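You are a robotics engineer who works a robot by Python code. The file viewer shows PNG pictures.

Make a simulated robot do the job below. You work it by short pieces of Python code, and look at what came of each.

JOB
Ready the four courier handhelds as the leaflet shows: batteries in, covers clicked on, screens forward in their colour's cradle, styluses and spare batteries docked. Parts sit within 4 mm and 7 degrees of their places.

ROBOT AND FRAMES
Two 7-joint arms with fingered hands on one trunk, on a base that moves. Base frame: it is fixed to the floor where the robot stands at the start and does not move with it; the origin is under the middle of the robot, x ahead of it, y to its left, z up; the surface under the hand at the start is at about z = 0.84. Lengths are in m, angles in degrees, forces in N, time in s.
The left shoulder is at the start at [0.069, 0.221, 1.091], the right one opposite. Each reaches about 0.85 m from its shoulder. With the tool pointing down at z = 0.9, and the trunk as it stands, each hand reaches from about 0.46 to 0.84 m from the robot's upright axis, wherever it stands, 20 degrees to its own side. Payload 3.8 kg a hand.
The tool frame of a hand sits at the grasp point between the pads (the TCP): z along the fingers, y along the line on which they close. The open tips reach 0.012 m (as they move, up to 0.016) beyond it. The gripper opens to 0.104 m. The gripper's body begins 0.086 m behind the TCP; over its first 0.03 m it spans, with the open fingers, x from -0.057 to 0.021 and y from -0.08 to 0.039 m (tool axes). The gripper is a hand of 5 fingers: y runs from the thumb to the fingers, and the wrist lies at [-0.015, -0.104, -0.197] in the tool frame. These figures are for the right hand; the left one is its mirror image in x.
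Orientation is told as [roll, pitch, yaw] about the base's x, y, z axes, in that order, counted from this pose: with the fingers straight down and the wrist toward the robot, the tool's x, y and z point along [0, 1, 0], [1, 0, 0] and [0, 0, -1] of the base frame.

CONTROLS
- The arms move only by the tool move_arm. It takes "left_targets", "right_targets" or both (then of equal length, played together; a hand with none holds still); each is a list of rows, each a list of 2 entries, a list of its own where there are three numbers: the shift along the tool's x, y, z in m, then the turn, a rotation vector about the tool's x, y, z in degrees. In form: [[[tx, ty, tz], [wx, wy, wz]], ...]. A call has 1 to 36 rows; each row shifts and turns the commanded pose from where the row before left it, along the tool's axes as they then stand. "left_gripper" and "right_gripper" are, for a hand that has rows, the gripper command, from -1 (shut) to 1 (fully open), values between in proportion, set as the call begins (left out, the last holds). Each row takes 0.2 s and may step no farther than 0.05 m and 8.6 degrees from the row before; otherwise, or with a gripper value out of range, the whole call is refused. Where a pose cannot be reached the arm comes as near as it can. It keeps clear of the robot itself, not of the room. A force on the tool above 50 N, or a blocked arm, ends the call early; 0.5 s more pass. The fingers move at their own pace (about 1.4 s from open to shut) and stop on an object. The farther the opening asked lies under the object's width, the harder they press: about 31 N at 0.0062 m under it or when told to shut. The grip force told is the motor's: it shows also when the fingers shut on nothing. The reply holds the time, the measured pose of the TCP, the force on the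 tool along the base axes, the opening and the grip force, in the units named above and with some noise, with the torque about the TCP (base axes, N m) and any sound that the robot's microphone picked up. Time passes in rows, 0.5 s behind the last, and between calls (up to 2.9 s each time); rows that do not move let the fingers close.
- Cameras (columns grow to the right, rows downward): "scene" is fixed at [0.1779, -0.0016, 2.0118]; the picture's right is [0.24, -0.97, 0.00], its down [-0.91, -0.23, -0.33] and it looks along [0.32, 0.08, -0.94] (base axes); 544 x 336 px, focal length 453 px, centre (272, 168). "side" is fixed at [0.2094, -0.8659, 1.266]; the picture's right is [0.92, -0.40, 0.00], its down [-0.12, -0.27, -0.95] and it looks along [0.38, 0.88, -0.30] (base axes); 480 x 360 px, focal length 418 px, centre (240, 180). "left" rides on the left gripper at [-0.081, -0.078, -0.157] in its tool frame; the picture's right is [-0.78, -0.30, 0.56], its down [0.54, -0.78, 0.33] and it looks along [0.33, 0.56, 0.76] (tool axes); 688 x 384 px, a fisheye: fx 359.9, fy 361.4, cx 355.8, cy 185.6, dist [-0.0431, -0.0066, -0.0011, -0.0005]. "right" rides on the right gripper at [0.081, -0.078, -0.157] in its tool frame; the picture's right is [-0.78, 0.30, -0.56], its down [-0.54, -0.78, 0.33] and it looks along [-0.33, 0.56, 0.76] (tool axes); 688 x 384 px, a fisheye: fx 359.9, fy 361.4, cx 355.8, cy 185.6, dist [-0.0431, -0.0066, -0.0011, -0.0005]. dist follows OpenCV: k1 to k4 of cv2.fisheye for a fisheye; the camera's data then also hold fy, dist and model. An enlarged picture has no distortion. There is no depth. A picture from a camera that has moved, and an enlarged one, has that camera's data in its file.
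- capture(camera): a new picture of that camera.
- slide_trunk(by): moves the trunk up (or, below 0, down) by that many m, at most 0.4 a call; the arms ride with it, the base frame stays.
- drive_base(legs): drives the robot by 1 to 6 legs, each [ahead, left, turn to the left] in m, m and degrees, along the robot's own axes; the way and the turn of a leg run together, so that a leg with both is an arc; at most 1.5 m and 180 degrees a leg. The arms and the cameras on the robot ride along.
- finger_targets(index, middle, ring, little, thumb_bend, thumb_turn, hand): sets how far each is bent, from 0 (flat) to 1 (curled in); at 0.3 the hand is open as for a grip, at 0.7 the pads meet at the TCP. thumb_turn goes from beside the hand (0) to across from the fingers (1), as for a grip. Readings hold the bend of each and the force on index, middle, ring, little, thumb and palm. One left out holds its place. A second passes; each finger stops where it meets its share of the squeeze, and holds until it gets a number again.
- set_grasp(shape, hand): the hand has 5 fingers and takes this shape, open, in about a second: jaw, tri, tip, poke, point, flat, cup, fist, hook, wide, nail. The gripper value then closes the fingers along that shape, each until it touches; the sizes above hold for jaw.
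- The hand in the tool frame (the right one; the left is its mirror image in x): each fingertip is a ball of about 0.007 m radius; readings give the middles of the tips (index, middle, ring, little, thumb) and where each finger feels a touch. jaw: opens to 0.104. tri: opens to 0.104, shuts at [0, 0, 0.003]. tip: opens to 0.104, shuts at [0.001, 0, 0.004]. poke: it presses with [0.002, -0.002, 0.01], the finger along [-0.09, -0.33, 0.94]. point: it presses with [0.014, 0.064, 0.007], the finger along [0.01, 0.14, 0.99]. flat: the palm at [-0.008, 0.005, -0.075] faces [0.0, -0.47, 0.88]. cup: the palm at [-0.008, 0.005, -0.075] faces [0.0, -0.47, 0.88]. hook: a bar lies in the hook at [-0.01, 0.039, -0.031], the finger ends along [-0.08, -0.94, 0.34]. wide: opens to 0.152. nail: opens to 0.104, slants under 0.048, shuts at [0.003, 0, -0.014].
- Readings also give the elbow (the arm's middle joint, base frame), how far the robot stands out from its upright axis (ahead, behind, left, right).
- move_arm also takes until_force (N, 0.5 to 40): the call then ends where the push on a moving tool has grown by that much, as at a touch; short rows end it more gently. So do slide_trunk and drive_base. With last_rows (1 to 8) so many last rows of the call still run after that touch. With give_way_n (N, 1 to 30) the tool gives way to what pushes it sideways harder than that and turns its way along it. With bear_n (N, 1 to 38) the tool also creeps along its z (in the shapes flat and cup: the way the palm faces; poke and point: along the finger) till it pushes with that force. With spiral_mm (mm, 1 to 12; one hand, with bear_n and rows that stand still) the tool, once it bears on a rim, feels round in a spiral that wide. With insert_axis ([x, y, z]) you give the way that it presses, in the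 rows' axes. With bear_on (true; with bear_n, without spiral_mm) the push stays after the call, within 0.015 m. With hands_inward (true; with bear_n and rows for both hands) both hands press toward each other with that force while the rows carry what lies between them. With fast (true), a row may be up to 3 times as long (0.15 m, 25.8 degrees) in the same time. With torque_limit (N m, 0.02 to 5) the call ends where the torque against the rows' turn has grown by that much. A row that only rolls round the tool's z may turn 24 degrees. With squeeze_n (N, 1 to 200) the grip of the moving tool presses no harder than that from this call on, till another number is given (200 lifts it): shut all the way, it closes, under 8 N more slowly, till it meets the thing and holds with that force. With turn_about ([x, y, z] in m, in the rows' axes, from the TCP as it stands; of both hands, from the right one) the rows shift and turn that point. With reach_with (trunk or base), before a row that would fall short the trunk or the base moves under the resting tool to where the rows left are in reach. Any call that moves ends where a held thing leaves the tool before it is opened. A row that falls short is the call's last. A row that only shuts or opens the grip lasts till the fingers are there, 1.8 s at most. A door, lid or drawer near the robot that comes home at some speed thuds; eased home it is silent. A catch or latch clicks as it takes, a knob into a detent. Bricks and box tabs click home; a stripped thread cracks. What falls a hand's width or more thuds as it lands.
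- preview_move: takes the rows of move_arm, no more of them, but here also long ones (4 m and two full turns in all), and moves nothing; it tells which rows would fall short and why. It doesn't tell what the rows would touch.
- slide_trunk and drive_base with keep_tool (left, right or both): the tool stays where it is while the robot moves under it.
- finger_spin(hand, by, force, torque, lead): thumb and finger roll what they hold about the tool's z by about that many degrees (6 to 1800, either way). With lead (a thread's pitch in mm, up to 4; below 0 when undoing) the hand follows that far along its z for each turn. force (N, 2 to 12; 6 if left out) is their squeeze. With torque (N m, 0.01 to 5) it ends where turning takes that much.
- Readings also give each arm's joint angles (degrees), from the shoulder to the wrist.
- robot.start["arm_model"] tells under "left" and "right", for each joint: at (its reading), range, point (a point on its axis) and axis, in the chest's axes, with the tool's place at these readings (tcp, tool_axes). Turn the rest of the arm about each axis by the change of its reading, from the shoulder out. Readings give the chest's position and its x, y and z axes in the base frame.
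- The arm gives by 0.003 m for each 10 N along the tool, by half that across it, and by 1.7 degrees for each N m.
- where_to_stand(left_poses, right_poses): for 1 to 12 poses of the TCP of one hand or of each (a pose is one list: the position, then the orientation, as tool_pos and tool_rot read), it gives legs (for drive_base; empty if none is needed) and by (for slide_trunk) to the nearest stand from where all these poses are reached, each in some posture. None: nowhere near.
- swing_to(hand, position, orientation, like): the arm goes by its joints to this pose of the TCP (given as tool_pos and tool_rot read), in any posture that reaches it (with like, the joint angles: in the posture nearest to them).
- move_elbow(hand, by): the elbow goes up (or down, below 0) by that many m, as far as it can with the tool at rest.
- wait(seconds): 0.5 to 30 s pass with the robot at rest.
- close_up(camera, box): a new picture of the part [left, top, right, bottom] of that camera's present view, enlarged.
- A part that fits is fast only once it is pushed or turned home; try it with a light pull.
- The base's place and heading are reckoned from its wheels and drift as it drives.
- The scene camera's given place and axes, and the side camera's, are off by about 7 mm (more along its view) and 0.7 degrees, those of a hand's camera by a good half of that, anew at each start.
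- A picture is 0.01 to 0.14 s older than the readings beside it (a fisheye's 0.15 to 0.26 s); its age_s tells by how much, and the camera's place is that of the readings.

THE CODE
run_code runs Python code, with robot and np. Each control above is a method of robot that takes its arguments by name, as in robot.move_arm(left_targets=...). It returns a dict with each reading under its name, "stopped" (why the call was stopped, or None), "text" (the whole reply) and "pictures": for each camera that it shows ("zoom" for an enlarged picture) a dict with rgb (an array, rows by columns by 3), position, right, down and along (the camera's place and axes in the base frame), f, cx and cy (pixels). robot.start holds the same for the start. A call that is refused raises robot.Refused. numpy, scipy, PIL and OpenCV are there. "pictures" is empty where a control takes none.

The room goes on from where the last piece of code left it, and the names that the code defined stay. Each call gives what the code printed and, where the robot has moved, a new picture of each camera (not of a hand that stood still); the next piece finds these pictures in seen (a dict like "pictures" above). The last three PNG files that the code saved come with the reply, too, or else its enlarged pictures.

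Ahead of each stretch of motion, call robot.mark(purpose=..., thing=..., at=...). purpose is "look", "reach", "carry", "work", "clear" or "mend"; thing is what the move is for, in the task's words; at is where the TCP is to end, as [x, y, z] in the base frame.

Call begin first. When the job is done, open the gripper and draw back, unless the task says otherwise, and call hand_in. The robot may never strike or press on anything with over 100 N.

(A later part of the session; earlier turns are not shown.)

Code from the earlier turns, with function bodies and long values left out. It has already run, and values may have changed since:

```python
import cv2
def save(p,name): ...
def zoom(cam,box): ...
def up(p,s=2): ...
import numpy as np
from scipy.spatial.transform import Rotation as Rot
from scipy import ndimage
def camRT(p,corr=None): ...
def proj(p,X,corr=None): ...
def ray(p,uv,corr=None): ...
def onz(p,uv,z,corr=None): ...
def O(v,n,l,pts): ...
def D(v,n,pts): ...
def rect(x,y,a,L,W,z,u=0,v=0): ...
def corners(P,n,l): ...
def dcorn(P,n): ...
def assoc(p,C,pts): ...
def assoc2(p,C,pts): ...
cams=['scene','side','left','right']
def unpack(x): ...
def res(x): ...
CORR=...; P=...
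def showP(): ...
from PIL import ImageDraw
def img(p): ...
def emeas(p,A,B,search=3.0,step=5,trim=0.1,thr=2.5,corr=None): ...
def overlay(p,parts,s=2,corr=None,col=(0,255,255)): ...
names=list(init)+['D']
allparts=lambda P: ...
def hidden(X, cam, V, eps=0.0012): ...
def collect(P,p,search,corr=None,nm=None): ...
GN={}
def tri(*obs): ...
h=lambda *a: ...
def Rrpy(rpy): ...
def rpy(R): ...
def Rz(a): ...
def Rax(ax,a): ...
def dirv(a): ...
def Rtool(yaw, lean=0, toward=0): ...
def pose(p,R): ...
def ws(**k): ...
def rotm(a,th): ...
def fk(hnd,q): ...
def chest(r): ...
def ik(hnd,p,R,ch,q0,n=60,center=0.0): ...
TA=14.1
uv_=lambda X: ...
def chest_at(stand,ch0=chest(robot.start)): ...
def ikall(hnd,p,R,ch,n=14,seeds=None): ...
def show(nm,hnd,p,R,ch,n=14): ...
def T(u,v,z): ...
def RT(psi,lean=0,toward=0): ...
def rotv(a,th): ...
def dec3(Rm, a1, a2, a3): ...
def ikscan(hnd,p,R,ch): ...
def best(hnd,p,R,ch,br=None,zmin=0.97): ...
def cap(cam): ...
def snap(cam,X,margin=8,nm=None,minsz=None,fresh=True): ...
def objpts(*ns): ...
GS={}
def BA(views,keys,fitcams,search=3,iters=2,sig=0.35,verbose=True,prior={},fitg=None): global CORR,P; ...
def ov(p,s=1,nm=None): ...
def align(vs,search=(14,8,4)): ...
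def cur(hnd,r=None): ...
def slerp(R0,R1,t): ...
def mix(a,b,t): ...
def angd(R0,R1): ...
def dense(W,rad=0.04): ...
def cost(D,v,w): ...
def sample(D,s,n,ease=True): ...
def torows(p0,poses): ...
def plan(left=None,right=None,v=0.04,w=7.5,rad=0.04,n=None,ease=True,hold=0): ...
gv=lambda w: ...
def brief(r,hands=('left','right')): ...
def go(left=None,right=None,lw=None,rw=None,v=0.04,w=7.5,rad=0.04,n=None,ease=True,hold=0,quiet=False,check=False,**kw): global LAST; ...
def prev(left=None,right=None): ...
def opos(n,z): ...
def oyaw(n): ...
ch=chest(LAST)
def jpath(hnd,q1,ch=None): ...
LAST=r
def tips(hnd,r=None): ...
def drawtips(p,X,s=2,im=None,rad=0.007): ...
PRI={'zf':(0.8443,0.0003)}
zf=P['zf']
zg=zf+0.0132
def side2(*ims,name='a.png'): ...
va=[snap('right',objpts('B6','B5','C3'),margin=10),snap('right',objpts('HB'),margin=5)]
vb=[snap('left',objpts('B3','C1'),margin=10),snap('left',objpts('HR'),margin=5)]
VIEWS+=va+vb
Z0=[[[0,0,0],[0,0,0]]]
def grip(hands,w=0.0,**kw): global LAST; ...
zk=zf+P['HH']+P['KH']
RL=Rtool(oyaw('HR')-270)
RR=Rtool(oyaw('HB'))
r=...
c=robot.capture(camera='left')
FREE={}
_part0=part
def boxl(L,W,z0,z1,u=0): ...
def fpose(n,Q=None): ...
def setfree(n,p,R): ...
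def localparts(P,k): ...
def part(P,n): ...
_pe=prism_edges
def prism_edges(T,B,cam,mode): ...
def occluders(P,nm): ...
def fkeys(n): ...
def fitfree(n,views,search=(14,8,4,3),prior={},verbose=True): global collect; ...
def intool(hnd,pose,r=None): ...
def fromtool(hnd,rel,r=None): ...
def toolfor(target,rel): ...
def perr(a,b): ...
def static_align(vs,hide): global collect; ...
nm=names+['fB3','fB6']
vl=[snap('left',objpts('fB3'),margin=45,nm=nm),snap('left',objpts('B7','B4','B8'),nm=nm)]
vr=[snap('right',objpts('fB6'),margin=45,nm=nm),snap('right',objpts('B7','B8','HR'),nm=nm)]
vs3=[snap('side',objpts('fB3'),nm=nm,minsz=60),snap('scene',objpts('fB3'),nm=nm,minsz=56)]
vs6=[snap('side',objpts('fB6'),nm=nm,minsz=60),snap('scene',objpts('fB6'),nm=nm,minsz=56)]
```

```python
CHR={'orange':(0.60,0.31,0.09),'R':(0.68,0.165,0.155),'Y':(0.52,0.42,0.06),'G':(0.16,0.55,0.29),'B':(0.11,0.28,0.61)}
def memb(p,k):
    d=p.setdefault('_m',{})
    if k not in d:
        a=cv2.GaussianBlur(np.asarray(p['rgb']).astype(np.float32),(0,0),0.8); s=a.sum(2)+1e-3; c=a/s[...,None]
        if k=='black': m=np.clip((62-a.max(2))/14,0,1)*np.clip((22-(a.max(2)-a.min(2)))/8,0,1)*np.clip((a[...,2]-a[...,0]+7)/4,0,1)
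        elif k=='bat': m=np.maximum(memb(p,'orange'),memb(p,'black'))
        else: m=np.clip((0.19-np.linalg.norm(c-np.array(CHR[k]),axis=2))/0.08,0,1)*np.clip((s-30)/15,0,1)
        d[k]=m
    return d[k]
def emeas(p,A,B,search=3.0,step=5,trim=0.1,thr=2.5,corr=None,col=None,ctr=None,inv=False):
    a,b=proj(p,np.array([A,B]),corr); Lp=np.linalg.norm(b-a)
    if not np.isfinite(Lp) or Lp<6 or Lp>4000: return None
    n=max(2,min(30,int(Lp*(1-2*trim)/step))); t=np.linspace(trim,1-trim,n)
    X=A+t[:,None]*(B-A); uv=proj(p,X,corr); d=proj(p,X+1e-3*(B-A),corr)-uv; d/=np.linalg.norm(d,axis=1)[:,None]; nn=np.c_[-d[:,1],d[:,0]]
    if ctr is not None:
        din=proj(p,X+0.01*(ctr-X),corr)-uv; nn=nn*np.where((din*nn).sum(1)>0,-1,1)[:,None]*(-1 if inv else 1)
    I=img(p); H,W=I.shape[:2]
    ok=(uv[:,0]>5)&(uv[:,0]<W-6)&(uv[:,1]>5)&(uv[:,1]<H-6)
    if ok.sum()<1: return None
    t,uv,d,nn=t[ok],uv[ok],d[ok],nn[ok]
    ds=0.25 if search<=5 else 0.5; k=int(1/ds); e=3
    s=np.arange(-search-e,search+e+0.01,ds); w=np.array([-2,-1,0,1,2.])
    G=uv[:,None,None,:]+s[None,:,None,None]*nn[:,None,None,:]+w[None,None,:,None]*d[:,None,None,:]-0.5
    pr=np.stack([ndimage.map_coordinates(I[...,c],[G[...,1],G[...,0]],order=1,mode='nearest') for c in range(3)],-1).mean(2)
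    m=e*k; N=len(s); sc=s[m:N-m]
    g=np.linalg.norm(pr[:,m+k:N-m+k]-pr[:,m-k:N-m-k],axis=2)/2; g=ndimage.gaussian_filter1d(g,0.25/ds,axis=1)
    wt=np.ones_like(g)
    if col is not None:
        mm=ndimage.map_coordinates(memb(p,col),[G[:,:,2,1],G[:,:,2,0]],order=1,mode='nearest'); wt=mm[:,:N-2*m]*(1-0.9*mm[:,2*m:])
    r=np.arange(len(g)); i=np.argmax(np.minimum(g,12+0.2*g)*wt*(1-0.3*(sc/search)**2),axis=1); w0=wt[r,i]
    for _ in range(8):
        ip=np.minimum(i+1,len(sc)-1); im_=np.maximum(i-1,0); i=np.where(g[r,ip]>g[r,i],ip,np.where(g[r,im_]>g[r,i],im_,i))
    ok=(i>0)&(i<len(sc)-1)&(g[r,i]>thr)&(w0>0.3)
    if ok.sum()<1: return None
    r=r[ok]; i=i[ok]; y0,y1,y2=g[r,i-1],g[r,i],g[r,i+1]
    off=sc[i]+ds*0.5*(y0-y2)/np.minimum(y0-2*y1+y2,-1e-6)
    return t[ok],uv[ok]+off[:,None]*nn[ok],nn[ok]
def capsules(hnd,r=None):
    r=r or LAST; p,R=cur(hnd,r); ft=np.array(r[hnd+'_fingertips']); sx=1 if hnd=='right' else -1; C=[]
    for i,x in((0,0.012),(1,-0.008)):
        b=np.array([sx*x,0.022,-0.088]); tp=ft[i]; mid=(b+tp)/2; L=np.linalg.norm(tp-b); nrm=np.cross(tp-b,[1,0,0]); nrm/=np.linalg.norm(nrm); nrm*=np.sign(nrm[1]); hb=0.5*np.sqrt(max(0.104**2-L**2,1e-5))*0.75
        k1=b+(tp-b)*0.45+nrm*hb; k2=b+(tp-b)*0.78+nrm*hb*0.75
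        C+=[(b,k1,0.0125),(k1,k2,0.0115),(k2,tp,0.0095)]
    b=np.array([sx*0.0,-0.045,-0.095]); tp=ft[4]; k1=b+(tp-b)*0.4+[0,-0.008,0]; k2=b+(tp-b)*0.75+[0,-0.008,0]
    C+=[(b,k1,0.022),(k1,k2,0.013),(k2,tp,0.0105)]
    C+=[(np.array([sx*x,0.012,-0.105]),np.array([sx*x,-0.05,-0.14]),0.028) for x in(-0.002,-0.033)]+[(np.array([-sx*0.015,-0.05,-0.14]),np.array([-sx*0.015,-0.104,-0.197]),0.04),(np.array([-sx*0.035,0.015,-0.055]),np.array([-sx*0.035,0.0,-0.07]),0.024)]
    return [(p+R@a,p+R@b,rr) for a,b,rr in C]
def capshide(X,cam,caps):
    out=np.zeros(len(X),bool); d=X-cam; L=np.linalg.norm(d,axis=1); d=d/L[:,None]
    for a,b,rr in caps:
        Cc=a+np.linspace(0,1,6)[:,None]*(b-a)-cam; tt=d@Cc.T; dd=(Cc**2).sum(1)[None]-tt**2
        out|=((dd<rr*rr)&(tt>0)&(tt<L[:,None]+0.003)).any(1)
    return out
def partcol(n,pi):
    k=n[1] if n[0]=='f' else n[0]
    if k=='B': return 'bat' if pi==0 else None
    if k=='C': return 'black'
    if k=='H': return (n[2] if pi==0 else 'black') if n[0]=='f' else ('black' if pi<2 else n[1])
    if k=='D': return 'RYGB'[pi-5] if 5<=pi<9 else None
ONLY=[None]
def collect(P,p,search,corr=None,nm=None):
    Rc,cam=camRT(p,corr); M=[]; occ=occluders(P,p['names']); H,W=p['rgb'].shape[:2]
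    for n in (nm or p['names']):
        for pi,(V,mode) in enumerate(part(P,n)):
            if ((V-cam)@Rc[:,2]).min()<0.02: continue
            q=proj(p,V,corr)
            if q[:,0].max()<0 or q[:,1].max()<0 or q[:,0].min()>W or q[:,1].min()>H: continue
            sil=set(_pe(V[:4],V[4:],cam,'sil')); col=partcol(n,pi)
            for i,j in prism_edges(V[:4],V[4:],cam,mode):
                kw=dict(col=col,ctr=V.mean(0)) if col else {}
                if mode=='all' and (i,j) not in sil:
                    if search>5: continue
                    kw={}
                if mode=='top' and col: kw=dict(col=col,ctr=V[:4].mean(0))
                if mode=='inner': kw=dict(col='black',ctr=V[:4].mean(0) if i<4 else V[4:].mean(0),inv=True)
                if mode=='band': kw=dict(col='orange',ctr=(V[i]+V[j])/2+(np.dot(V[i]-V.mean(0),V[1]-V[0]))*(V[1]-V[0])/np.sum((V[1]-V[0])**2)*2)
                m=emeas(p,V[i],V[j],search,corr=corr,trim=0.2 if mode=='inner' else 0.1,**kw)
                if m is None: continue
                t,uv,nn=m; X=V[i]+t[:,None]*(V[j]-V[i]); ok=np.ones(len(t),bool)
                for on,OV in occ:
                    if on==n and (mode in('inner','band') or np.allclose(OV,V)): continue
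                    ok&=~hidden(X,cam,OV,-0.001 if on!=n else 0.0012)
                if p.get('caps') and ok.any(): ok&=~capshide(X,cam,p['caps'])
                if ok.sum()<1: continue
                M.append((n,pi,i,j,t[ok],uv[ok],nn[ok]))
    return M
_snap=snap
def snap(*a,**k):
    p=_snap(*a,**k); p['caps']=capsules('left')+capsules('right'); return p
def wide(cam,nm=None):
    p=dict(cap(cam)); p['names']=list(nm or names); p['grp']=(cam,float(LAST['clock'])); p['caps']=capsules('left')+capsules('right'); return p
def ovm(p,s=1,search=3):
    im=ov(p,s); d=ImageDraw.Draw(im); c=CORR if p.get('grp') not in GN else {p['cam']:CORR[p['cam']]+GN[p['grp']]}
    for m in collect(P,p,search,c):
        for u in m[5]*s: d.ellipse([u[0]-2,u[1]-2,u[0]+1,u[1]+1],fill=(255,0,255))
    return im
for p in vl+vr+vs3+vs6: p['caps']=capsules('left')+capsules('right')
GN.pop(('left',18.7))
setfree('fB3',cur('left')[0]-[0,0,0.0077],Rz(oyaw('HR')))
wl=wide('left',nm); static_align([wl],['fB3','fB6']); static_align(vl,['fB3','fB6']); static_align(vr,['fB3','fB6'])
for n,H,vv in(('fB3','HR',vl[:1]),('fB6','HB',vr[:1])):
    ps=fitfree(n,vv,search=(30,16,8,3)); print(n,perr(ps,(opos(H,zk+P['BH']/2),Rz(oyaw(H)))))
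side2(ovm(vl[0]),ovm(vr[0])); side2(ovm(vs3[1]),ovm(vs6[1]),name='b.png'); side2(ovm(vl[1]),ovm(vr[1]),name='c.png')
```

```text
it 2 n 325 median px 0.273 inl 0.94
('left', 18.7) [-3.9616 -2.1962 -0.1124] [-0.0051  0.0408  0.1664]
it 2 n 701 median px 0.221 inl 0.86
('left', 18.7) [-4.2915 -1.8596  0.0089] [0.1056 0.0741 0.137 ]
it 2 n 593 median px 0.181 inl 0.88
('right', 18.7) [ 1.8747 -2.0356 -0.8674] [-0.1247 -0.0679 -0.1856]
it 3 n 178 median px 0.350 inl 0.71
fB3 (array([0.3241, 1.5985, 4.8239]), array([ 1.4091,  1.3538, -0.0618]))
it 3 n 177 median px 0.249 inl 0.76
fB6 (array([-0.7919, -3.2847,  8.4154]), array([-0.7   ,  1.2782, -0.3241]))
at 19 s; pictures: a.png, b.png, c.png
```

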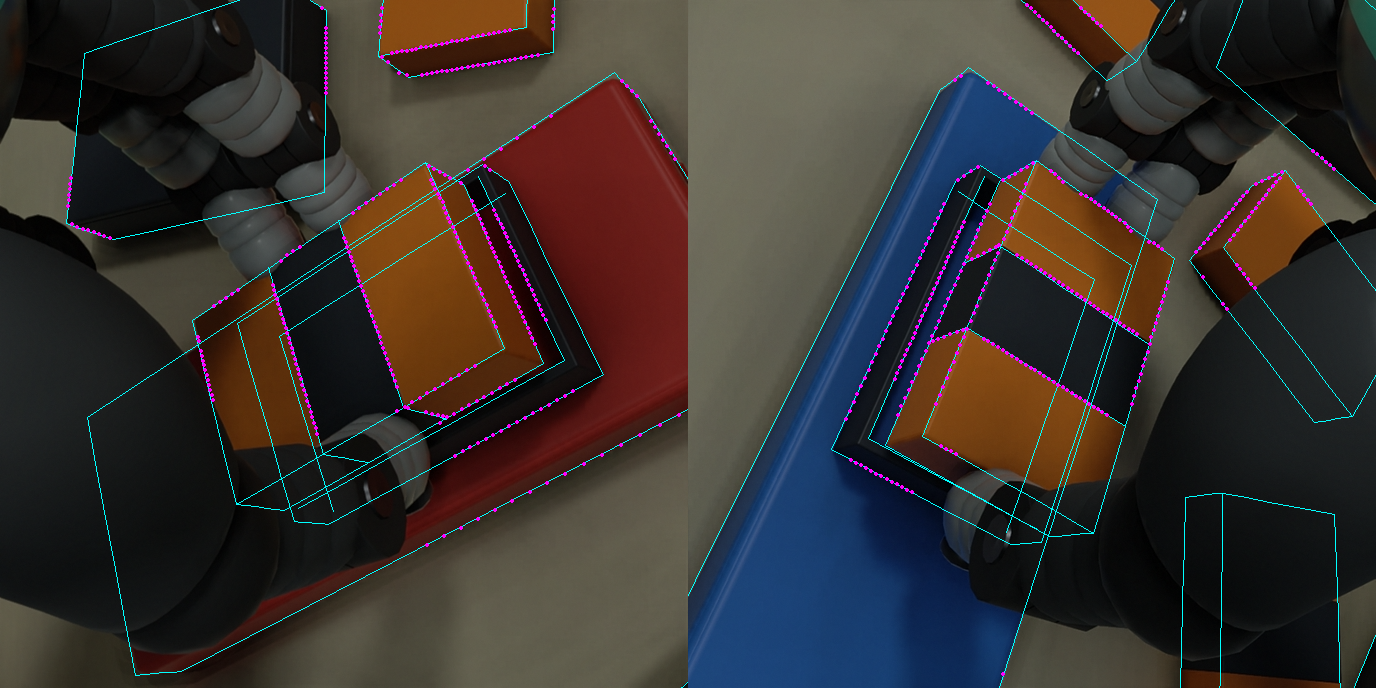

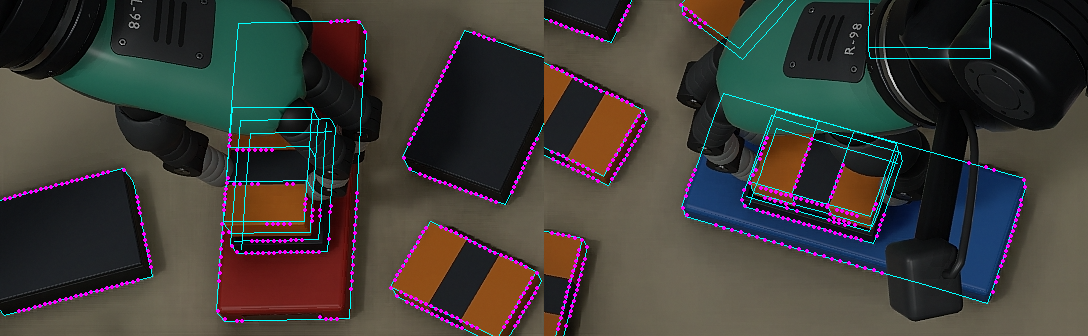

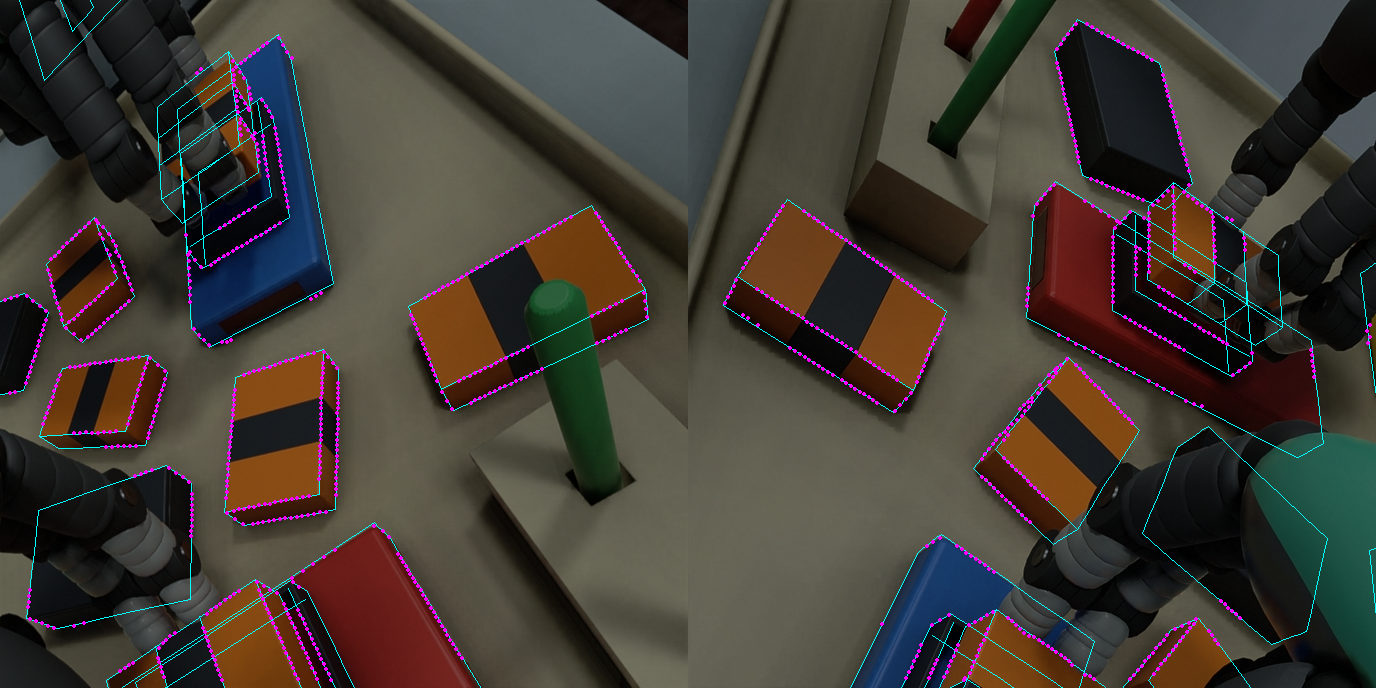

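```python
def mount(p,r=None):
    pp,R=cur(p['cam'],r); Rc=np.array([p['right'],p['down'],p['along']]).T; return R.T@(p['position']-pp),R.T@Rc
MOUNT={c:mount(dict(robot.start['pictures'][c],cam=c),robot.start) for c in('left','right')}
print(MOUNT['left'][0],mount(vl[0])[0],MOUNT['right'][0],mount(vr[0])[0])
VIEWS+=vl+vr
for g in GN:
    if g[1]>0: GS[g]=3
skeys=lambda:[k for k in P if k[0]!='f']
sd=BA(VIEWS,skeys()+fkeys('fB3')+fkeys('fB6'),cams,search=3,iters=2,prior=PRI); showP()
for g in GN: print(g,GN[g][:3]*1000,np.degrees(GN[g][3:]))
zf=P['zf']; zk=zf+P['HH']+P['KH']
for n,H,vv in(('fB3','HR',vl[:1]+vr[1:]+vs3[1:]),('fB6','HB',vr[:1]+vl[1:]+vs6[1:])):
    ps=fitfree(n,vv,search=(4,3)); print(n,perr(ps,(opos(H,zk+P['BH']/2),Rz(oyaw(H)))))
```

```text
[-0.0794 -0.079  -0.1576] [-0.0812 -0.079  -0.1565] [ 0.0798 -0.076  -0.1563] [ 0.0801 -0.0806 -0.1557]
it 1 n 19236 median px 0.181 inl 0.90
B1 723.7 640.8 13.81
B2 803.6 366.2 105.93
B3 588.7 548.7 59.06
B4 618.7 274.7 155.77
B5 624.5 189.6 103.42
B6 632.7 122.8 16.49
B7 535.3 335.4 77.59
B8 452.5 328.9 2.79
C1 510.6 520.6 119.81
C2 616.3 351.4 173.18
C3 700.9 193.7 158.67
C4 803.3 222.1 113.59
HY 716.4 536.5 102.91
HG 737.9 352.2 102.25
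HR 556.8 426.5 195.05
HB 531.3 213.9 87.27
{'zf': 844.3, 'BL': 55.77, 'BW': 35.77, 'BH': 13.33, 'CL': 68.63, 'CW': 48.59, 'CH': 16.94, 'KL': 61.14, 'KW': 41.09, 'KH': 11.14, 'HH': 15.87, 'HL': 143.54, 'HW': 56.96, 'Ho': 14.02, 'KT': 1.7, 'Dx': 599.53, 'Dy': -136.12, 'Da': 200.51, 'Dz': 880.08, 'DL': 130.28, 'DW': 356.78, 'pitch': 86.16, 'hu': 30.11, 'hv': -0.09, 'hl': 17.04, 'hw': 59.25, 'pu': -3.82, 'pv': -0.14, 'pl': 24.0, 'pw': 72.11, 'bu': -36.01, 'bv': 12.96, 'bl': 15.2, 'bw': 37.22, 'su': -36.05, 'sv': -26.09, 'sl': 10.25, 'fB3x': 557.24, 'fB3y': 427.99, 'fB3z': 882.45, 'fB3pa': 18.06, 'fB3qa': 24.96, 'fB3a': -3.44, 'fB6x': 530.7, 'fB6y': 210.82, 'fB6z': 885.92, 'fB6pa': -7.86, 'fB6qa': 17.76, 'fB6a': -5.54} 11.488276938357096
scene [ 1.2816 -1.2586 -7.307 ] [-0.3542  0.1943  0.2286]
side [-1.2587 -0.0743 -5.5018] [0.1892 0.4355 0.0649]
left [4.2554 0.2296 9.3958] [-0.1619  0.0888  0.2999]
right [ 0.4088 -1.2225 -1.9464] [ 0.1387 -0.1087 -0.324 ]
('right', 2.1) [ 0.0141  0.0005 -0.017 ] [ 0.0141 -0.0038 -0.0043]
('left', 2.1) [0.0227 0.0169 0.0092] [-0.0064 -0.0097  0.0074]
('left', 0.0) [ 2.5265 -2.9847 -0.0004] [0.209  0.0139 0.1538]
('right', 0.0) [0.3915 2.7005 0.8166] [0.0022 0.1642 0.2816]
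('right', 3.9) [-0.3069  0.1296  0.3325] [ 0.0622 -0.0137  0.096 ]
('left', 3.9) [ 0.1641 -0.3895 -0.1209] [-0.0912  0.0017  0.0484]
('right', 12.0) [-0.6222  0.5115  0.8252] [0.0122 0.0036 0.0298]
('left', 12.0) [1.3502 0.8546 0.6613] [-0.0688 -0.082  -0.049 ]
('right', 13.7) [-0.4389 -0.1508 -1.2305] [ 0.0211  0.0166 -0.0701]
('left', 13.7) [ 0.8526  0.3675 -0.1753] [ 0.0668  0.0536 -0.0579]
('right', 18.7) [ 1.3587 -0.6175  0.023 ] [-0.0675 -0.0351 -0.1326]
('left', 18.7) [-2.4015 -0.7097 -0.2825] [0.0521 0.0441 0.1131]
it 1 n 257 median px 0.489 inl 0.59
fB3 (array([0.4327, 1.4703, 4.5469]), array([ 1.1259,  1.4689, -0.156 ]))
it 1 n 265 median px 0.453 inl 0.59
fB6 (array([-0.6807, -3.1907,  8.0931]), array([-0.4694,  1.0933, -0.3313]))
at 19 s; pictures: none, as the robot has not moved
```

```python
RD={('left',3.9):([0.3532,0.6672,1.1293],[0,0,11.4]),('right',3.9):([0.5679,0.327,1.161],[0,0,11.4]),('left',12.0):([0.5868,0.5477,0.9151],[-0.2,-0.1,-30.8]),('right',12.0):([0.6306,0.1236,0.939],[-0.1,0.2,16.5]),
('left',13.7):([0.5875,0.5473,0.8583],[0.1,0.2,-30.8]),('right',13.7):([0.6316,0.1235,0.858],[-0.2,-0.2,16.5]),('left',18.7):(LAST['left_tool_pos'],LAST['left_tool_rot']),('right',18.7):(LAST['right_tool_pos'],LAST['right_tool_rot'])}
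def mountrep():
    for c in('left','right'):
        for g in RD:
            if g[0]!=c: continue
            vv=[p for p in VIEWS if p.get('grp')==g]
            if not vv: continue
            p=vv[0]; tp=np.array(RD[g][0]); R=Rrpy(RD[g][1]); Rc,t=camRT(p,{c:CORR[c]+GN[g]}); R0_,t0=camRT(p,{c:np.zeros(6)})
            print(g,'given',(R.T@(t0-tp)*1000).round(1),np.degrees(Rot.from_matrix(R.T@R0_@MOUNT[c][1].T).as_rotvec()).round(2),'vision',(R.T@(t-tp)*1000).round(1),np.degrees(Rot.from_matrix(R.T@Rc@MOUNT[c][1].T).as_rotvec()).round(2))
mountrep()
for i in range(3): print(cap('right')['position'],cap('right')['age_s'])
print(seen['right']['position'],r['pictures']['right']['position'])
ch=chest(LAST)
for hnd in('left','right'):
    t,R,_,_=fk(hnd,LAST[hnd+'_joint angles']); print(ch[1]@t+ch[0],LAST[hnd+'_tool_pos'])
print(LAST['text'])
```

```text
('left', 3.9) given [ -81.   -77.6 -159. ] [-0.13 -0.07  0.01] vision [ -81.4  -73.6 -149.5] [0.23 0.13 0.16]
('left', 12.0) given [ -80.   -77.4 -158.8] [-0.11 -0.    0.11] vision [ -80.4  -74.3 -147.6] [0.16 0.2  0.17]
('left', 13.7) given [ -79.7  -77.1 -158.9] [0.06 0.19 0.04] vision [ -80.2  -74.  -148.8] [0.29 0.24 0.22]
('left', 18.7) given [ -81.2  -79.  -156.5] [-0.01 -0.01 -0.13] vision [ -79.9  -74.1 -148.7] [0.29 0.14 0.17]
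('right', 3.9) given [  81.8  -78.  -157.2] [-0.05 -0.03 -0.12] vision [  82.9  -78.  -158.8] [-0.07 -0.   -0.44]
('right', 12.0) given [  81.1  -76.4 -158.1] [-0.2   0.02 -0.12] vision [  82.   -76.5 -159. ] [-0.17 -0.02 -0.46]
('right', 13.7) given [  80.   -76.9 -156.4] [-0.13  0.15 -0.12] vision [  81.8  -77.6 -159.3] [-0.07  0.05 -0.54]
('right', 18.7) given [  80.1  -80.6 -155.7] [-0.11 -0.08 -0.12] vision [  80.4  -79.7 -158.8] [ 0.06 -0.2  -0.56]
[0.4465 0.1364 1.0475] 0.251
[0.4465 0.1364 1.0475] 0.251
[0.4465 0.1364 1.0475] 0.251
Traceback (most recent call last):
  File "code33", line 14, in <module>
    print(seen['right']['position'],r['pictures']['right']['position'])
                                    ~~~~~~~~~~~~~^^^^^^^^^
KeyError: 'right'
at 19 s; pictures: none, as the robot has not moved
```

```python
def rebase(p,pos,rot):
    R=Rrpy(rot); m=MOUNT[p['cam']]; Rc=R@m[1]; p['position']=np.array(pos)+R@m[0]; p['right'],p['down'],p['along']=Rc.T
psL=fpose('fB3'); psR=fpose('fB6'); relL=intool('left',psL); relR=intool('right',psR)
def bat_t(H,dz): return opos(H,zk+P['BH']/2+dz),Rz(oyaw(H))
WL=[toolfor(bat_t('HR',d),relL) for d in(0.003,-0.004)]; WR=[toolfor(bat_t('HB',d),relR) for d in(0.003,-0.004)]
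robot.mark(purpose='carry',thing='batteries into the red and blue handhelds',at=WL[-1][0].tolist())
r=go(left=WL,right=WR,v=0.003,rad=0.001,until_force=2.5)
print('depth',(fromtool('left',relL)[0][2]-P['BH']/2-zk)*1000,(fromtool('right',relR)[0][2]-P['BH']/2-zk)*1000)
# recalibrate with the camera poses taken from the tool readings
for p in VIEWS:
    g=p.get('grp')
    if g in RD:
        if 'old' not in p: p['old']=camRT(p,{p['cam']:CORR[p['cam']]+GN[g]}); rebase(p,*RD[g])
for g in RD:
    p=[p for p in VIEWS if p.get('grp')==g][0]; R0_,t0=camRT(p,{g[0]:np.zeros(6)}); GN[g]=np.r_[R0_.T@(p['old'][1]-t0),Rot.from_matrix(R0_.T@p['old'][0]).as_rotvec()]-CORR[g[0]]
sd=BA(VIEWS,skeys(),cams,search=3,iters=2,prior=PRI); showP()
for g in RD: print(g,GN[g][:3]*1000,np.degrees(GN[g][3:]))
_snap2=snap
def snap(cam,*a,**k):
    p=_snap2(cam,*a,**k)
    if cam in('left','right'): rebase(p,LAST[cam+'_tool_pos'],LAST[cam+'_tool_rot']); RD[p['grp']]=(LAST[cam+'_tool_pos'],LAST[cam+'_tool_rot']); GS.setdefault(p['grp'],3)
    return p
_wide=wide
def wide(cam,nm=None):
    p=_wide(cam,nm); rebase(p,LAST[cam+'_tool_pos'],LAST[cam+'_tool_rot']); GS.setdefault(p['grp'],3); return p
```

```text
t 20.7 stopped: stopped in row 6 (right hand): the force on the tool changed by as much as was asked; the commanded pose now lies on the row's line, as far along as the tool got
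  left [0.5554, 0.4257, 0.8806] [1.1, -1.3, -75.2] F [0.8, -1.2, 0.4] T [-0.01, 0.01, 0.02] w 0.0313 g 10.4 ff [4.6, 5.3, 0.0, 0.1, 9.6, 0.0] q [-53, 131, 56, 98, 138, -49, -62]
  right [0.5303, 0.2157, 0.8808] [-0.9, -1.1, 87.5] F [-0.5, 0.7, 1.4] T [0.03, 0.0, 0.01] w 0.0497 g 10.1 ff [4.4, 6.8, 0.0, 0.0, 10.0, 0.0] q [93, 58, -83, 119, 96, -55, -19]
  >> left joints allow a turn about the tool's z of: [50.0, -40.0] / right joints allow a turn about the tool's z of: [170.0, -170.0] / stopped in row 6 (right hand): the force on the tool changed by as much as was asked; the commanded pose now lies on the row's line, as far along as the tool got
depth -4.254973447914923 -2.6146864185905283
it 1 n 19240 median px 0.183 inl 0.90
B1 723.8 640.8 13.81
B2 803.6 366.2 105.92
B3 588.7 548.7 59.06
B4 618.7 274.7 155.77
B5 624.4 189.5 103.42
B6 632.6 122.8 16.49
B7 535.3 335.3 77.59
B8 452.5 328.9 2.79
C1 510.6 520.6 119.81
C2 616.2 351.4 173.18
C3 700.9 193.7 158.67
C4 803.3 222.1 113.58
HY 716.4 536.6 102.91
HG 737.9 352.2 102.24
HR 556.8 426.5 195.04
HB 531.3 213.9 87.27
{'zf': 844.33, 'BL': 55.77, 'BW': 35.77, 'BH': 13.33, 'CL': 68.64, 'CW': 48.6, 'CH': 16.94, 'KL': 61.15, 'KW': 41.1, 'KH': 11.13, 'HH': 15.88, 'HL': 143.54, 'HW': 56.97, 'Ho': 14.03, 'KT': 1.7, 'Dx': 599.48, 'Dy': -136.2, 'Da': 200.45, 'Dz': 880.12, 'DL': 130.3, 'DW': 356.83, 'pitch': 86.17, 'hu': 30.11, 'hv': -0.09, 'hl': 17.04, 'hw': 59.26, 'pu': -3.83, 'pv': -0.14, 'pl': 24.01, 'pw': 72.12, 'bu': -36.02, 'bv': 12.97, 'bl': 15.2, 'bw': 37.23, 'su': -36.06, 'sv': -26.09, 'sl': 10.25, 'fB3x': 557.21, 'fB3y': 428.01, 'fB3z': 882.52, 'fB3pa': 19.64, 'fB3qa': 25.65, 'fB3a': -3.58, 'fB6x': 530.63, 'fB6y': 210.74, 'fB6z': 886.07, 'fB6pa': -8.19, 'fB6qa': 19.08, 'fB6a': -5.36} 11.485078348290168
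scene [ 1.3208 -1.0988 -7.5235] [-0.3485  0.1942  0.2313]
side [-1.333  -0.089  -5.7279] [0.1897 0.4387 0.0657]
left [ 4.3206 -1.4834  9.1143] [-0.1306  0.0484  0.3038]
right [-0.5244 -0.3211 -3.8557] [ 0.2971 -0.0948 -0.3583]
('left', 3.9) [ 0.0741 -0.9845 -0.7548] [ 0.0044  0.029  -0.0346]
('right', 3.9) [-0.9045 -0.4186 -0.3077] [ 0.0159 -0.0191  0.0519]
('left', 12.0) [0.6494 0.5725 0.6682] [ 0.0447 -0.0672 -0.0091]
('right', 12.0) [ 0.2116 -1.2926  0.6566] [0.0867 0.0489 0.0582]
('left', 13.7) [-0.2641  0.0618  0.0268] [-0.0388 -0.0121  0.0958]
('right', 13.7) [ 0.2111 -0.4203 -0.0612] [ 0.0674 -0.0715 -0.0013]
('left', 18.7) [-0.4897  0.3768  0.1332] [-0.0439  0.058   0.0033]
('right', 18.7) [ 0.4187  2.0517 -0.4264] [-0.1037  0.0164 -0.1942]
at 21 s; pictures: scene, right, left, side
```

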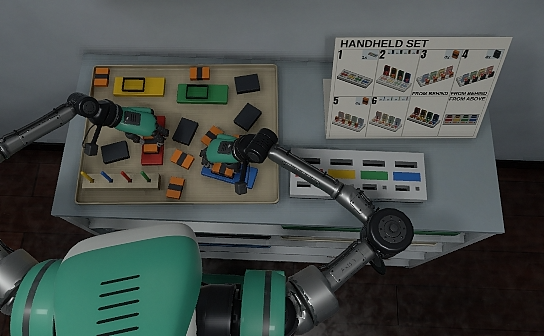

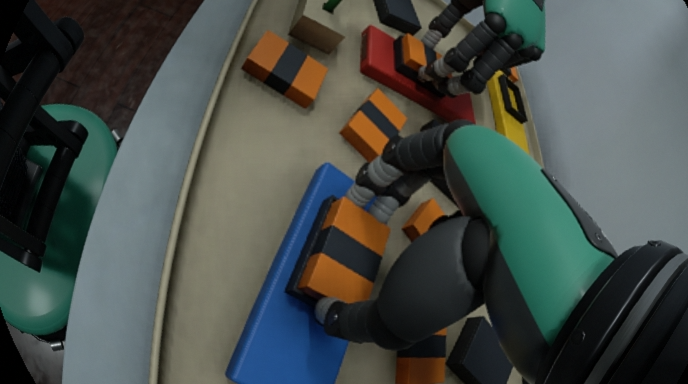

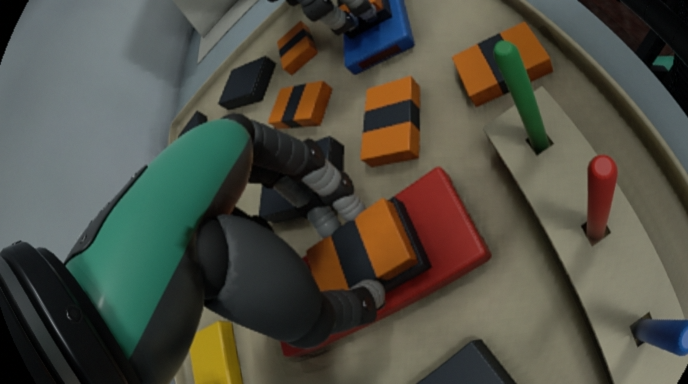

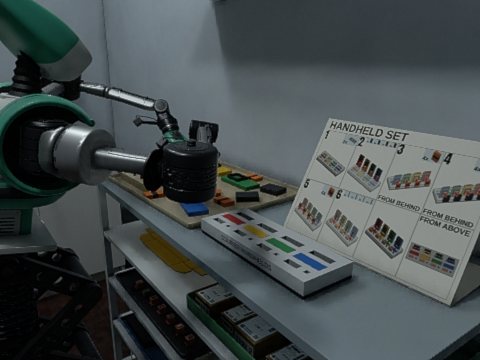

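```python
def check_held(items,extra=(),show=True,search=(20,10,5,3),others=True):
    # items: list of (hand, free name, pose in the tool, target pose)
    fn=[n for _,n,_,_ in items]+list(extra); nm=names+fn; V={}; out={}
    for hnd,n,rel,tg in items: setfree(n,*fromtool(hnd,rel))
    for hnd,n,rel,tg in items:
        w=wide(hnd,nm); v=snap(hnd,objpts(n),margin=40,nm=nm); 
        import io,contextlib
        with contextlib.redirect_stdout(io.StringIO()): static_align([w],fn)
        static_align([w,v],fn); V[hnd]=v
    ims=[]
    for hnd,n,rel,tg in items:
        v=V[hnd]; fitfree(n,[v],search=search,verbose=False); s=snap('scene',objpts(n),nm=nm,minsz=56)
        ps=fitfree(n,[v]+([s] if others else []),search=(3,3)); out[hnd]=intool(hnd,ps)
        e=perr(ps,tg); print(hnd,n,'off target mm',e[0].round(2),'deg',e[1].round(2)); ims.append(ovm(v)); V[hnd+'s']=s
    if show: side2(*ims); side2(*[ovm(V[h_+'s']) for h_,_,_,_ in items],name='b.png')
    return out,V
rel,V=check_held([('left','fB3',relL,bat_t('HR',0)),('right','fB6',relR,bat_t('HB',0))])
```

```text
it 2 n 394 median px 0.324 inl 0.82
('left', 20.7) [-0.3317 -0.6965  0.2965] [-0.2394  0.1382  0.1161]
it 2 n 361 median px 0.276 inl 0.87
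('right', 20.7) [-0.8051  0.4781  1.3303] [-0.2541  0.1813 -0.0071]
it 1 n 174 median px 0.285 inl 0.70
left fB3 off target mm [-0.71 -0.08 -4.43] deg [ 0.25 -1.53  1.5 ]
it 1 n 178 median px 0.434 inl 0.69
right fB6 off target mm [ 0.61  0.17 -4.25] deg [ 0.72 -0.46 -0.09]
at 21 s; pictures: a.png, b.png
```

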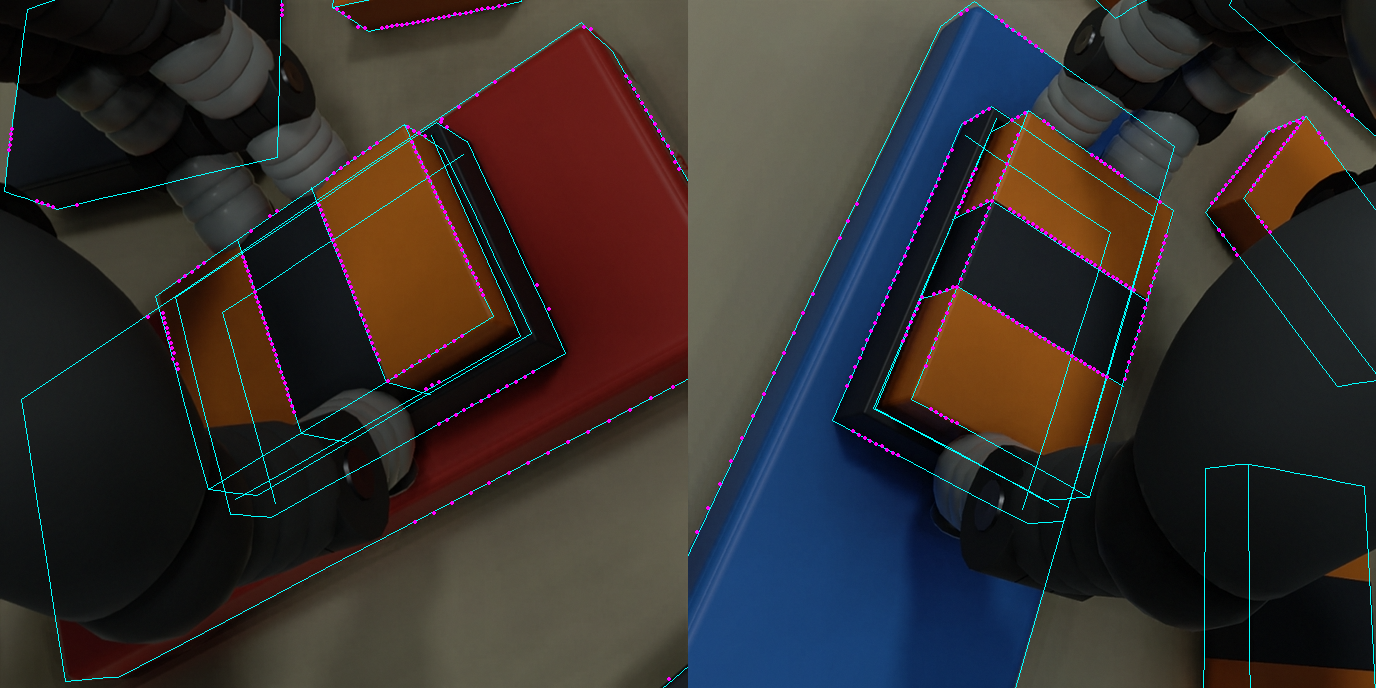

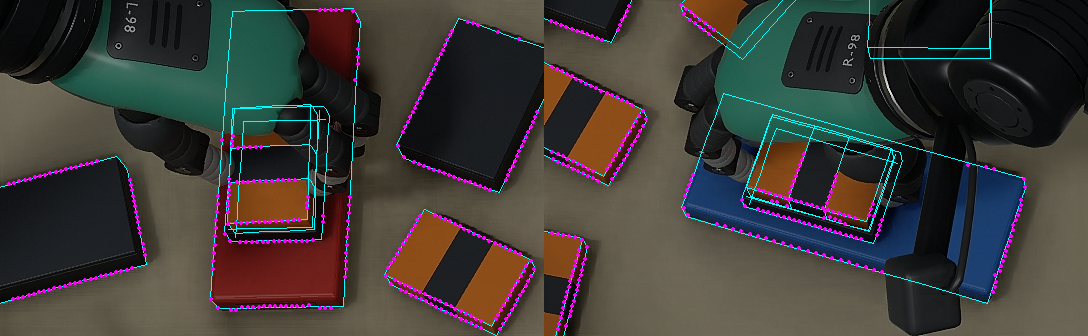

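```python
robot.mark(purpose='clear',thing='batteries in the red and blue handhelds',at=(cur('left')[0]+[0,0,0.09]).tolist())
r=grip(['left','right'],{'left':0.046,'right':0.066})
ch=chest(LAST)
pB1=opos('B1',0.90); 
for nm_,hnd,p,R in [('B1 hover','left',pB1,RT(0,12,-90)),('HY len','left',opos('HY',0.885),RT(-91,12,180)),('HY len','left',opos('HY',0.885),RT(-91,25,180)),('B2','left',opos('B2',0.858),RT(-88,22,180)),('B2','left',opos('B2',0.858),RT(-88,27,180)),('B2','right',opos('B2',0.858),RT(92,28,180)),('B2','right',opos('B2',0.858),RT(92,35,180))]:
    print(nm_,hnd,best(hnd,p,R,ch,-1))
vs=snap('scene',objpts('HR','HB')); up(vs).save('b.png')
```

```text
t 22.8 stopped: None
  left [0.5557, 0.4257, 0.8807] [1.1, -1.3, -75.2] F [0.3, 0.0, 0.2] T [0.01, 0.0, 0.02] w 0.0463 g 0.0 ff [0.1, 0.0, 0.0, 0.0, 0.1, 0.0] q [-53, 131, 56, 98, 138, -49, -62]
  right [0.5301, 0.2154, 0.8804] [-1.0, -1.0, 87.9] F [0.0, -0.1, -0.6] T [0.0, 0.01, 0.01] w 0.0644 g 0.1 ff [0.0, 0.0, 0.0, 0.0, 0.0, 0.0] q [93, 58, -83, 118, 97, -56, -20]
  >> left joints allow a turn about the tool's z of: [50.0, -40.0] / right joints allow a turn about the tool's z of: [170.0, -170.0]
B1 hover left (np.float64(52.84821087584159), array([104.9459,  40.0791, -94.1518,  65.5044,  63.9649, -62.1232,  31.6135]))
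HY len left (np.float64(37.719341976933364), array([ 94.5098,  28.1965, -71.4897,  39.7193, 108.8475, -77.1688, -85.1075]))
HY len left (np.float64(53.77966562970451), array([ 90.8976,  40.8922, -73.5355,  62.8417, 107.4199, -61.2203, -83.0007]))
B2 left (np.float64(19.806797459645757), array([ 88.265 ,  -2.6321, -35.7141,  21.8068,  65.8263, -64.5488, -83.8335]))
B2 left (np.float64(33.81580524910515), array([ 97.3118,  10.8158, -90.8148,  38.5776, 115.0049, -46.4983, -78.2633]))
B2 right (-99, None)
B2 right (np.float64(31.51179756242584), array([ 96.3186,   8.5118, -90.6115,  39.9351, 115.0567, -42.7998, -88.3398]))
at 23 s; pictures: scene, right, left, side, b.png
```

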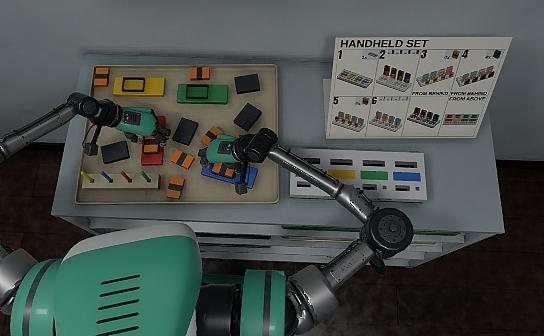

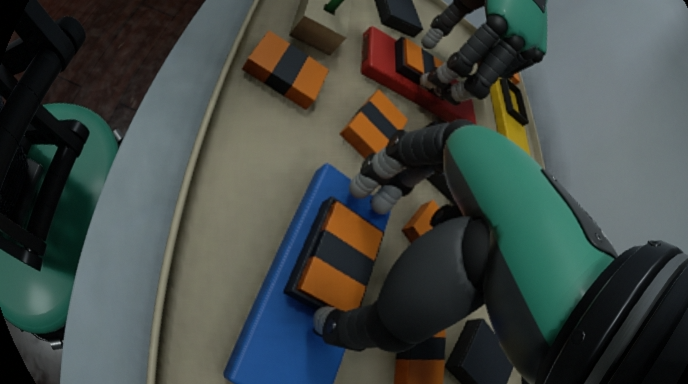

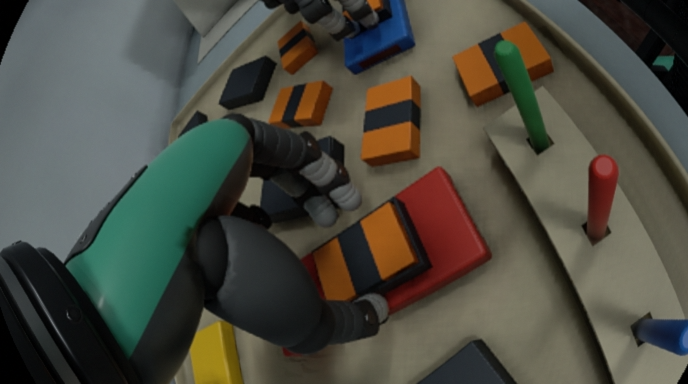

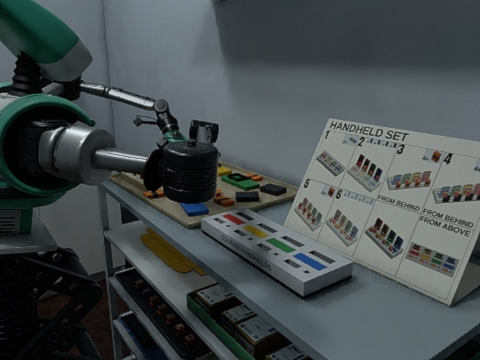

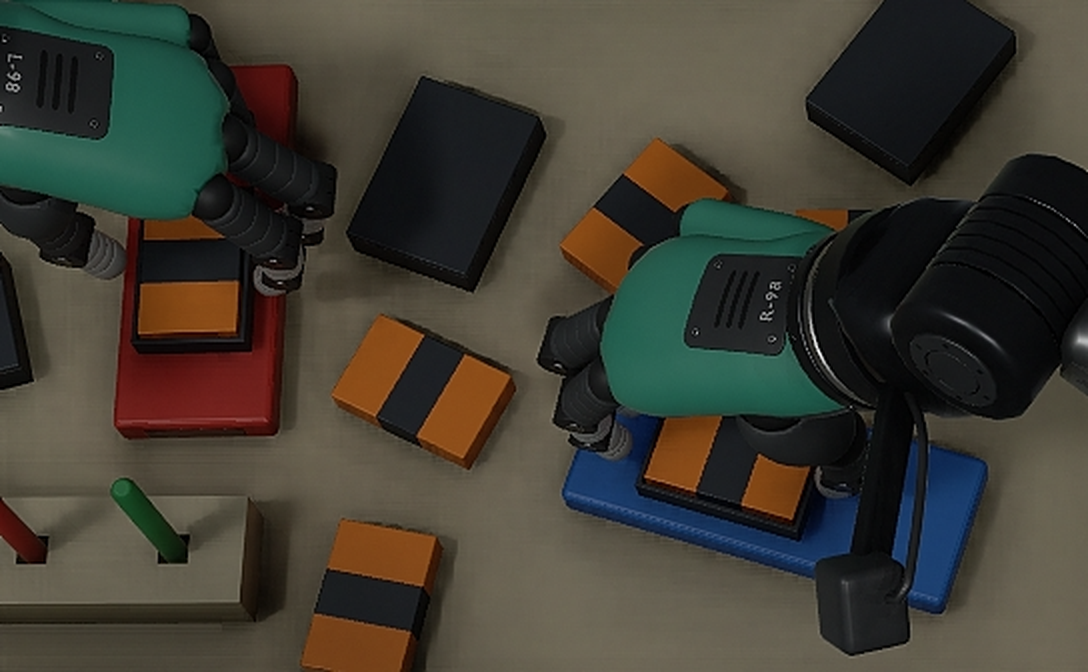

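```python
pL,RL=cur('left'); pR,RR=cur('right')
uh=dirv(TA); vh=dirv(TA+90)
pB1=opos('B1',0.90)-0.03*uh
pr=prev(left=[(pL+[0,0,0.05],RL),(pB1+[0,0,0.03],RT(0)),(pB1,RT(0)),(opos('B1',0.86)-0.03*uh,RT(0)),(opos('B1',0.86)-0.02*uh,RT(0,12,-90)),(opos('HY',0.90),RT(-91,12,180))])
RB2=Rtool(oyaw('B2'),35,oyaw('B2')+90)
pr=prev(right=[(pR+[0,0,0.04],RR),(opos('B2',0.91)-0.02*uh,RB2),(opos('B2',0.857),RB2),(opos('B2',0.90),RB2),(opos('HG',0.90),Rtool(oyaw('HG'),35,oyaw('HG')+90))])
qs=best('left',pB1+[0,0,0.03],RT(0),ch,-1,1.0)[1]; print(qs)
q0,e=ik('left',pL+[0,0,0.08],RL,ch,LAST['left_joint angles']); print(q0)
sv=LAST['left_joint angles']; LAST['left_joint angles']=q0; jpath('left',qs); jpath('left',np.array([75,38,-50,72,45,-72,25.])); LAST['left_joint angles']=sv
```

```text
left hand would fall short: row 6 (row 6: joint 1, 2 at its end (1 is at the shoulder); short by 0.011 m and 8.0 degrees; another posture of the arm reaches the last pose; with reach_with the robot looks for a place from which the rows are in reach)
left fingertips at the last pose, as now bent (base frame): [[0.715, 0.506, 0.895], [0.732, 0.51, 0.899], [0.727, 0.546, 0.961], [0.736, 0.549, 0.969], [0.709, 0.568, 0.898]]
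every row is in reach
right fingertips at the last pose, as now bent (base frame): [[0.725, 0.391, 0.891], [0.739, 0.393, 0.901], [0.729, 0.344, 0.959], [0.734, 0.344, 0.971], [0.749, 0.313, 0.897]]
[106.8858  49.7927 -91.2985  74.8611  73.7013 -60.8913  32.2212]
[-45.6936 130.6659  58.7253  96.7361 141.0512 -57.3577 -57.8196]
0.0 tcp [0.556 0.426 0.961] cam [0.454 0.483 1.114] wrist [0.539 0.534 1.156] elbow [0.24  0.668 1.189]
0.12 tcp [0.557 0.586 0.988] cam [0.441 0.576 1.142] wrist [0.496 0.653 1.192] elbow [0.169 0.691 1.205]
0.25 tcp [0.52  0.711 0.995] cam [0.414 0.658 1.147] wrist [0.434 0.752 1.197] elbow [0.108 0.707 1.186]
0.38 tcp [0.484 0.782 0.964] cam [0.397 0.716 1.124] wrist [0.385 0.816 1.162] elbow [0.071 0.717 1.143]
0.5 tcp [0.481 0.797 0.912] cam [0.41  0.74  1.083] wrist [0.377 0.839 1.106] elbow [0.07  0.722 1.092]
0.62 tcp [0.517 0.768 0.868] cam [0.457 0.723 1.046] wrist [0.415 0.821 1.06 ] elbow [0.101 0.721 1.052]
0.75 tcp [0.576 0.714 0.853] cam [0.524 0.673 1.034] wrist [0.48  0.77  1.047] elbow [0.156 0.713 1.038]
0.88 tcp [0.639 0.662 0.873] cam [0.59  0.603 1.05 ] wrist [0.545 0.698 1.073] elbow [0.216 0.697 1.057]
1.0 tcp [0.695 0.634 0.93 ] cam [0.639 0.536 1.087] wrist [0.59  0.623 1.127] elbow [0.265 0.672 1.107]
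0.0 tcp [0.556 0.426 0.961] cam [0.454 0.483 1.114] wrist [0.539 0.534 1.156] elbow [0.24  0.668 1.189]
0.12 tcp [0.56  0.589 0.985] cam [0.441 0.579 1.137] wrist [0.498 0.653 1.19 ] elbow [0.172 0.695 1.194]
0.25 tcp [0.524 0.721 0.988] cam [0.415 0.663 1.136] wrist [0.439 0.751 1.193] elbow [0.113 0.712 1.169]
0.38 tcp [0.482 0.804 0.955] cam [0.395 0.724 1.107] wrist [0.389 0.818 1.158] elbow [0.077 0.721 1.122]
0.5 tcp [0.465 0.834 0.895] cam [0.402 0.752 1.057] wrist [0.374 0.847 1.099] elbow [0.071 0.721 1.065]
0.62 tcp [0.49  0.816 0.835] cam [0.443 0.742 1.006] wrist [0.403 0.836 1.04 ] elbow [0.099 0.713 1.012]
0.75 tcp [0.55  0.763 0.8  ] cam [0.512 0.693 0.976] wrist [0.468 0.786 1.007] elbow [0.152 0.696 0.978]
0.88 tcp [0.629 0.69  0.807] cam [0.59  0.611 0.979] wrist [0.545 0.702 1.014] elbow [0.22  0.67  0.972]
1.0 tcp [0.708 0.611 0.859] cam [0.656 0.508 1.013] wrist [0.609 0.593 1.059] elbow [0.288 0.634 0.996]
at 23 s; pictures: scene, side
```

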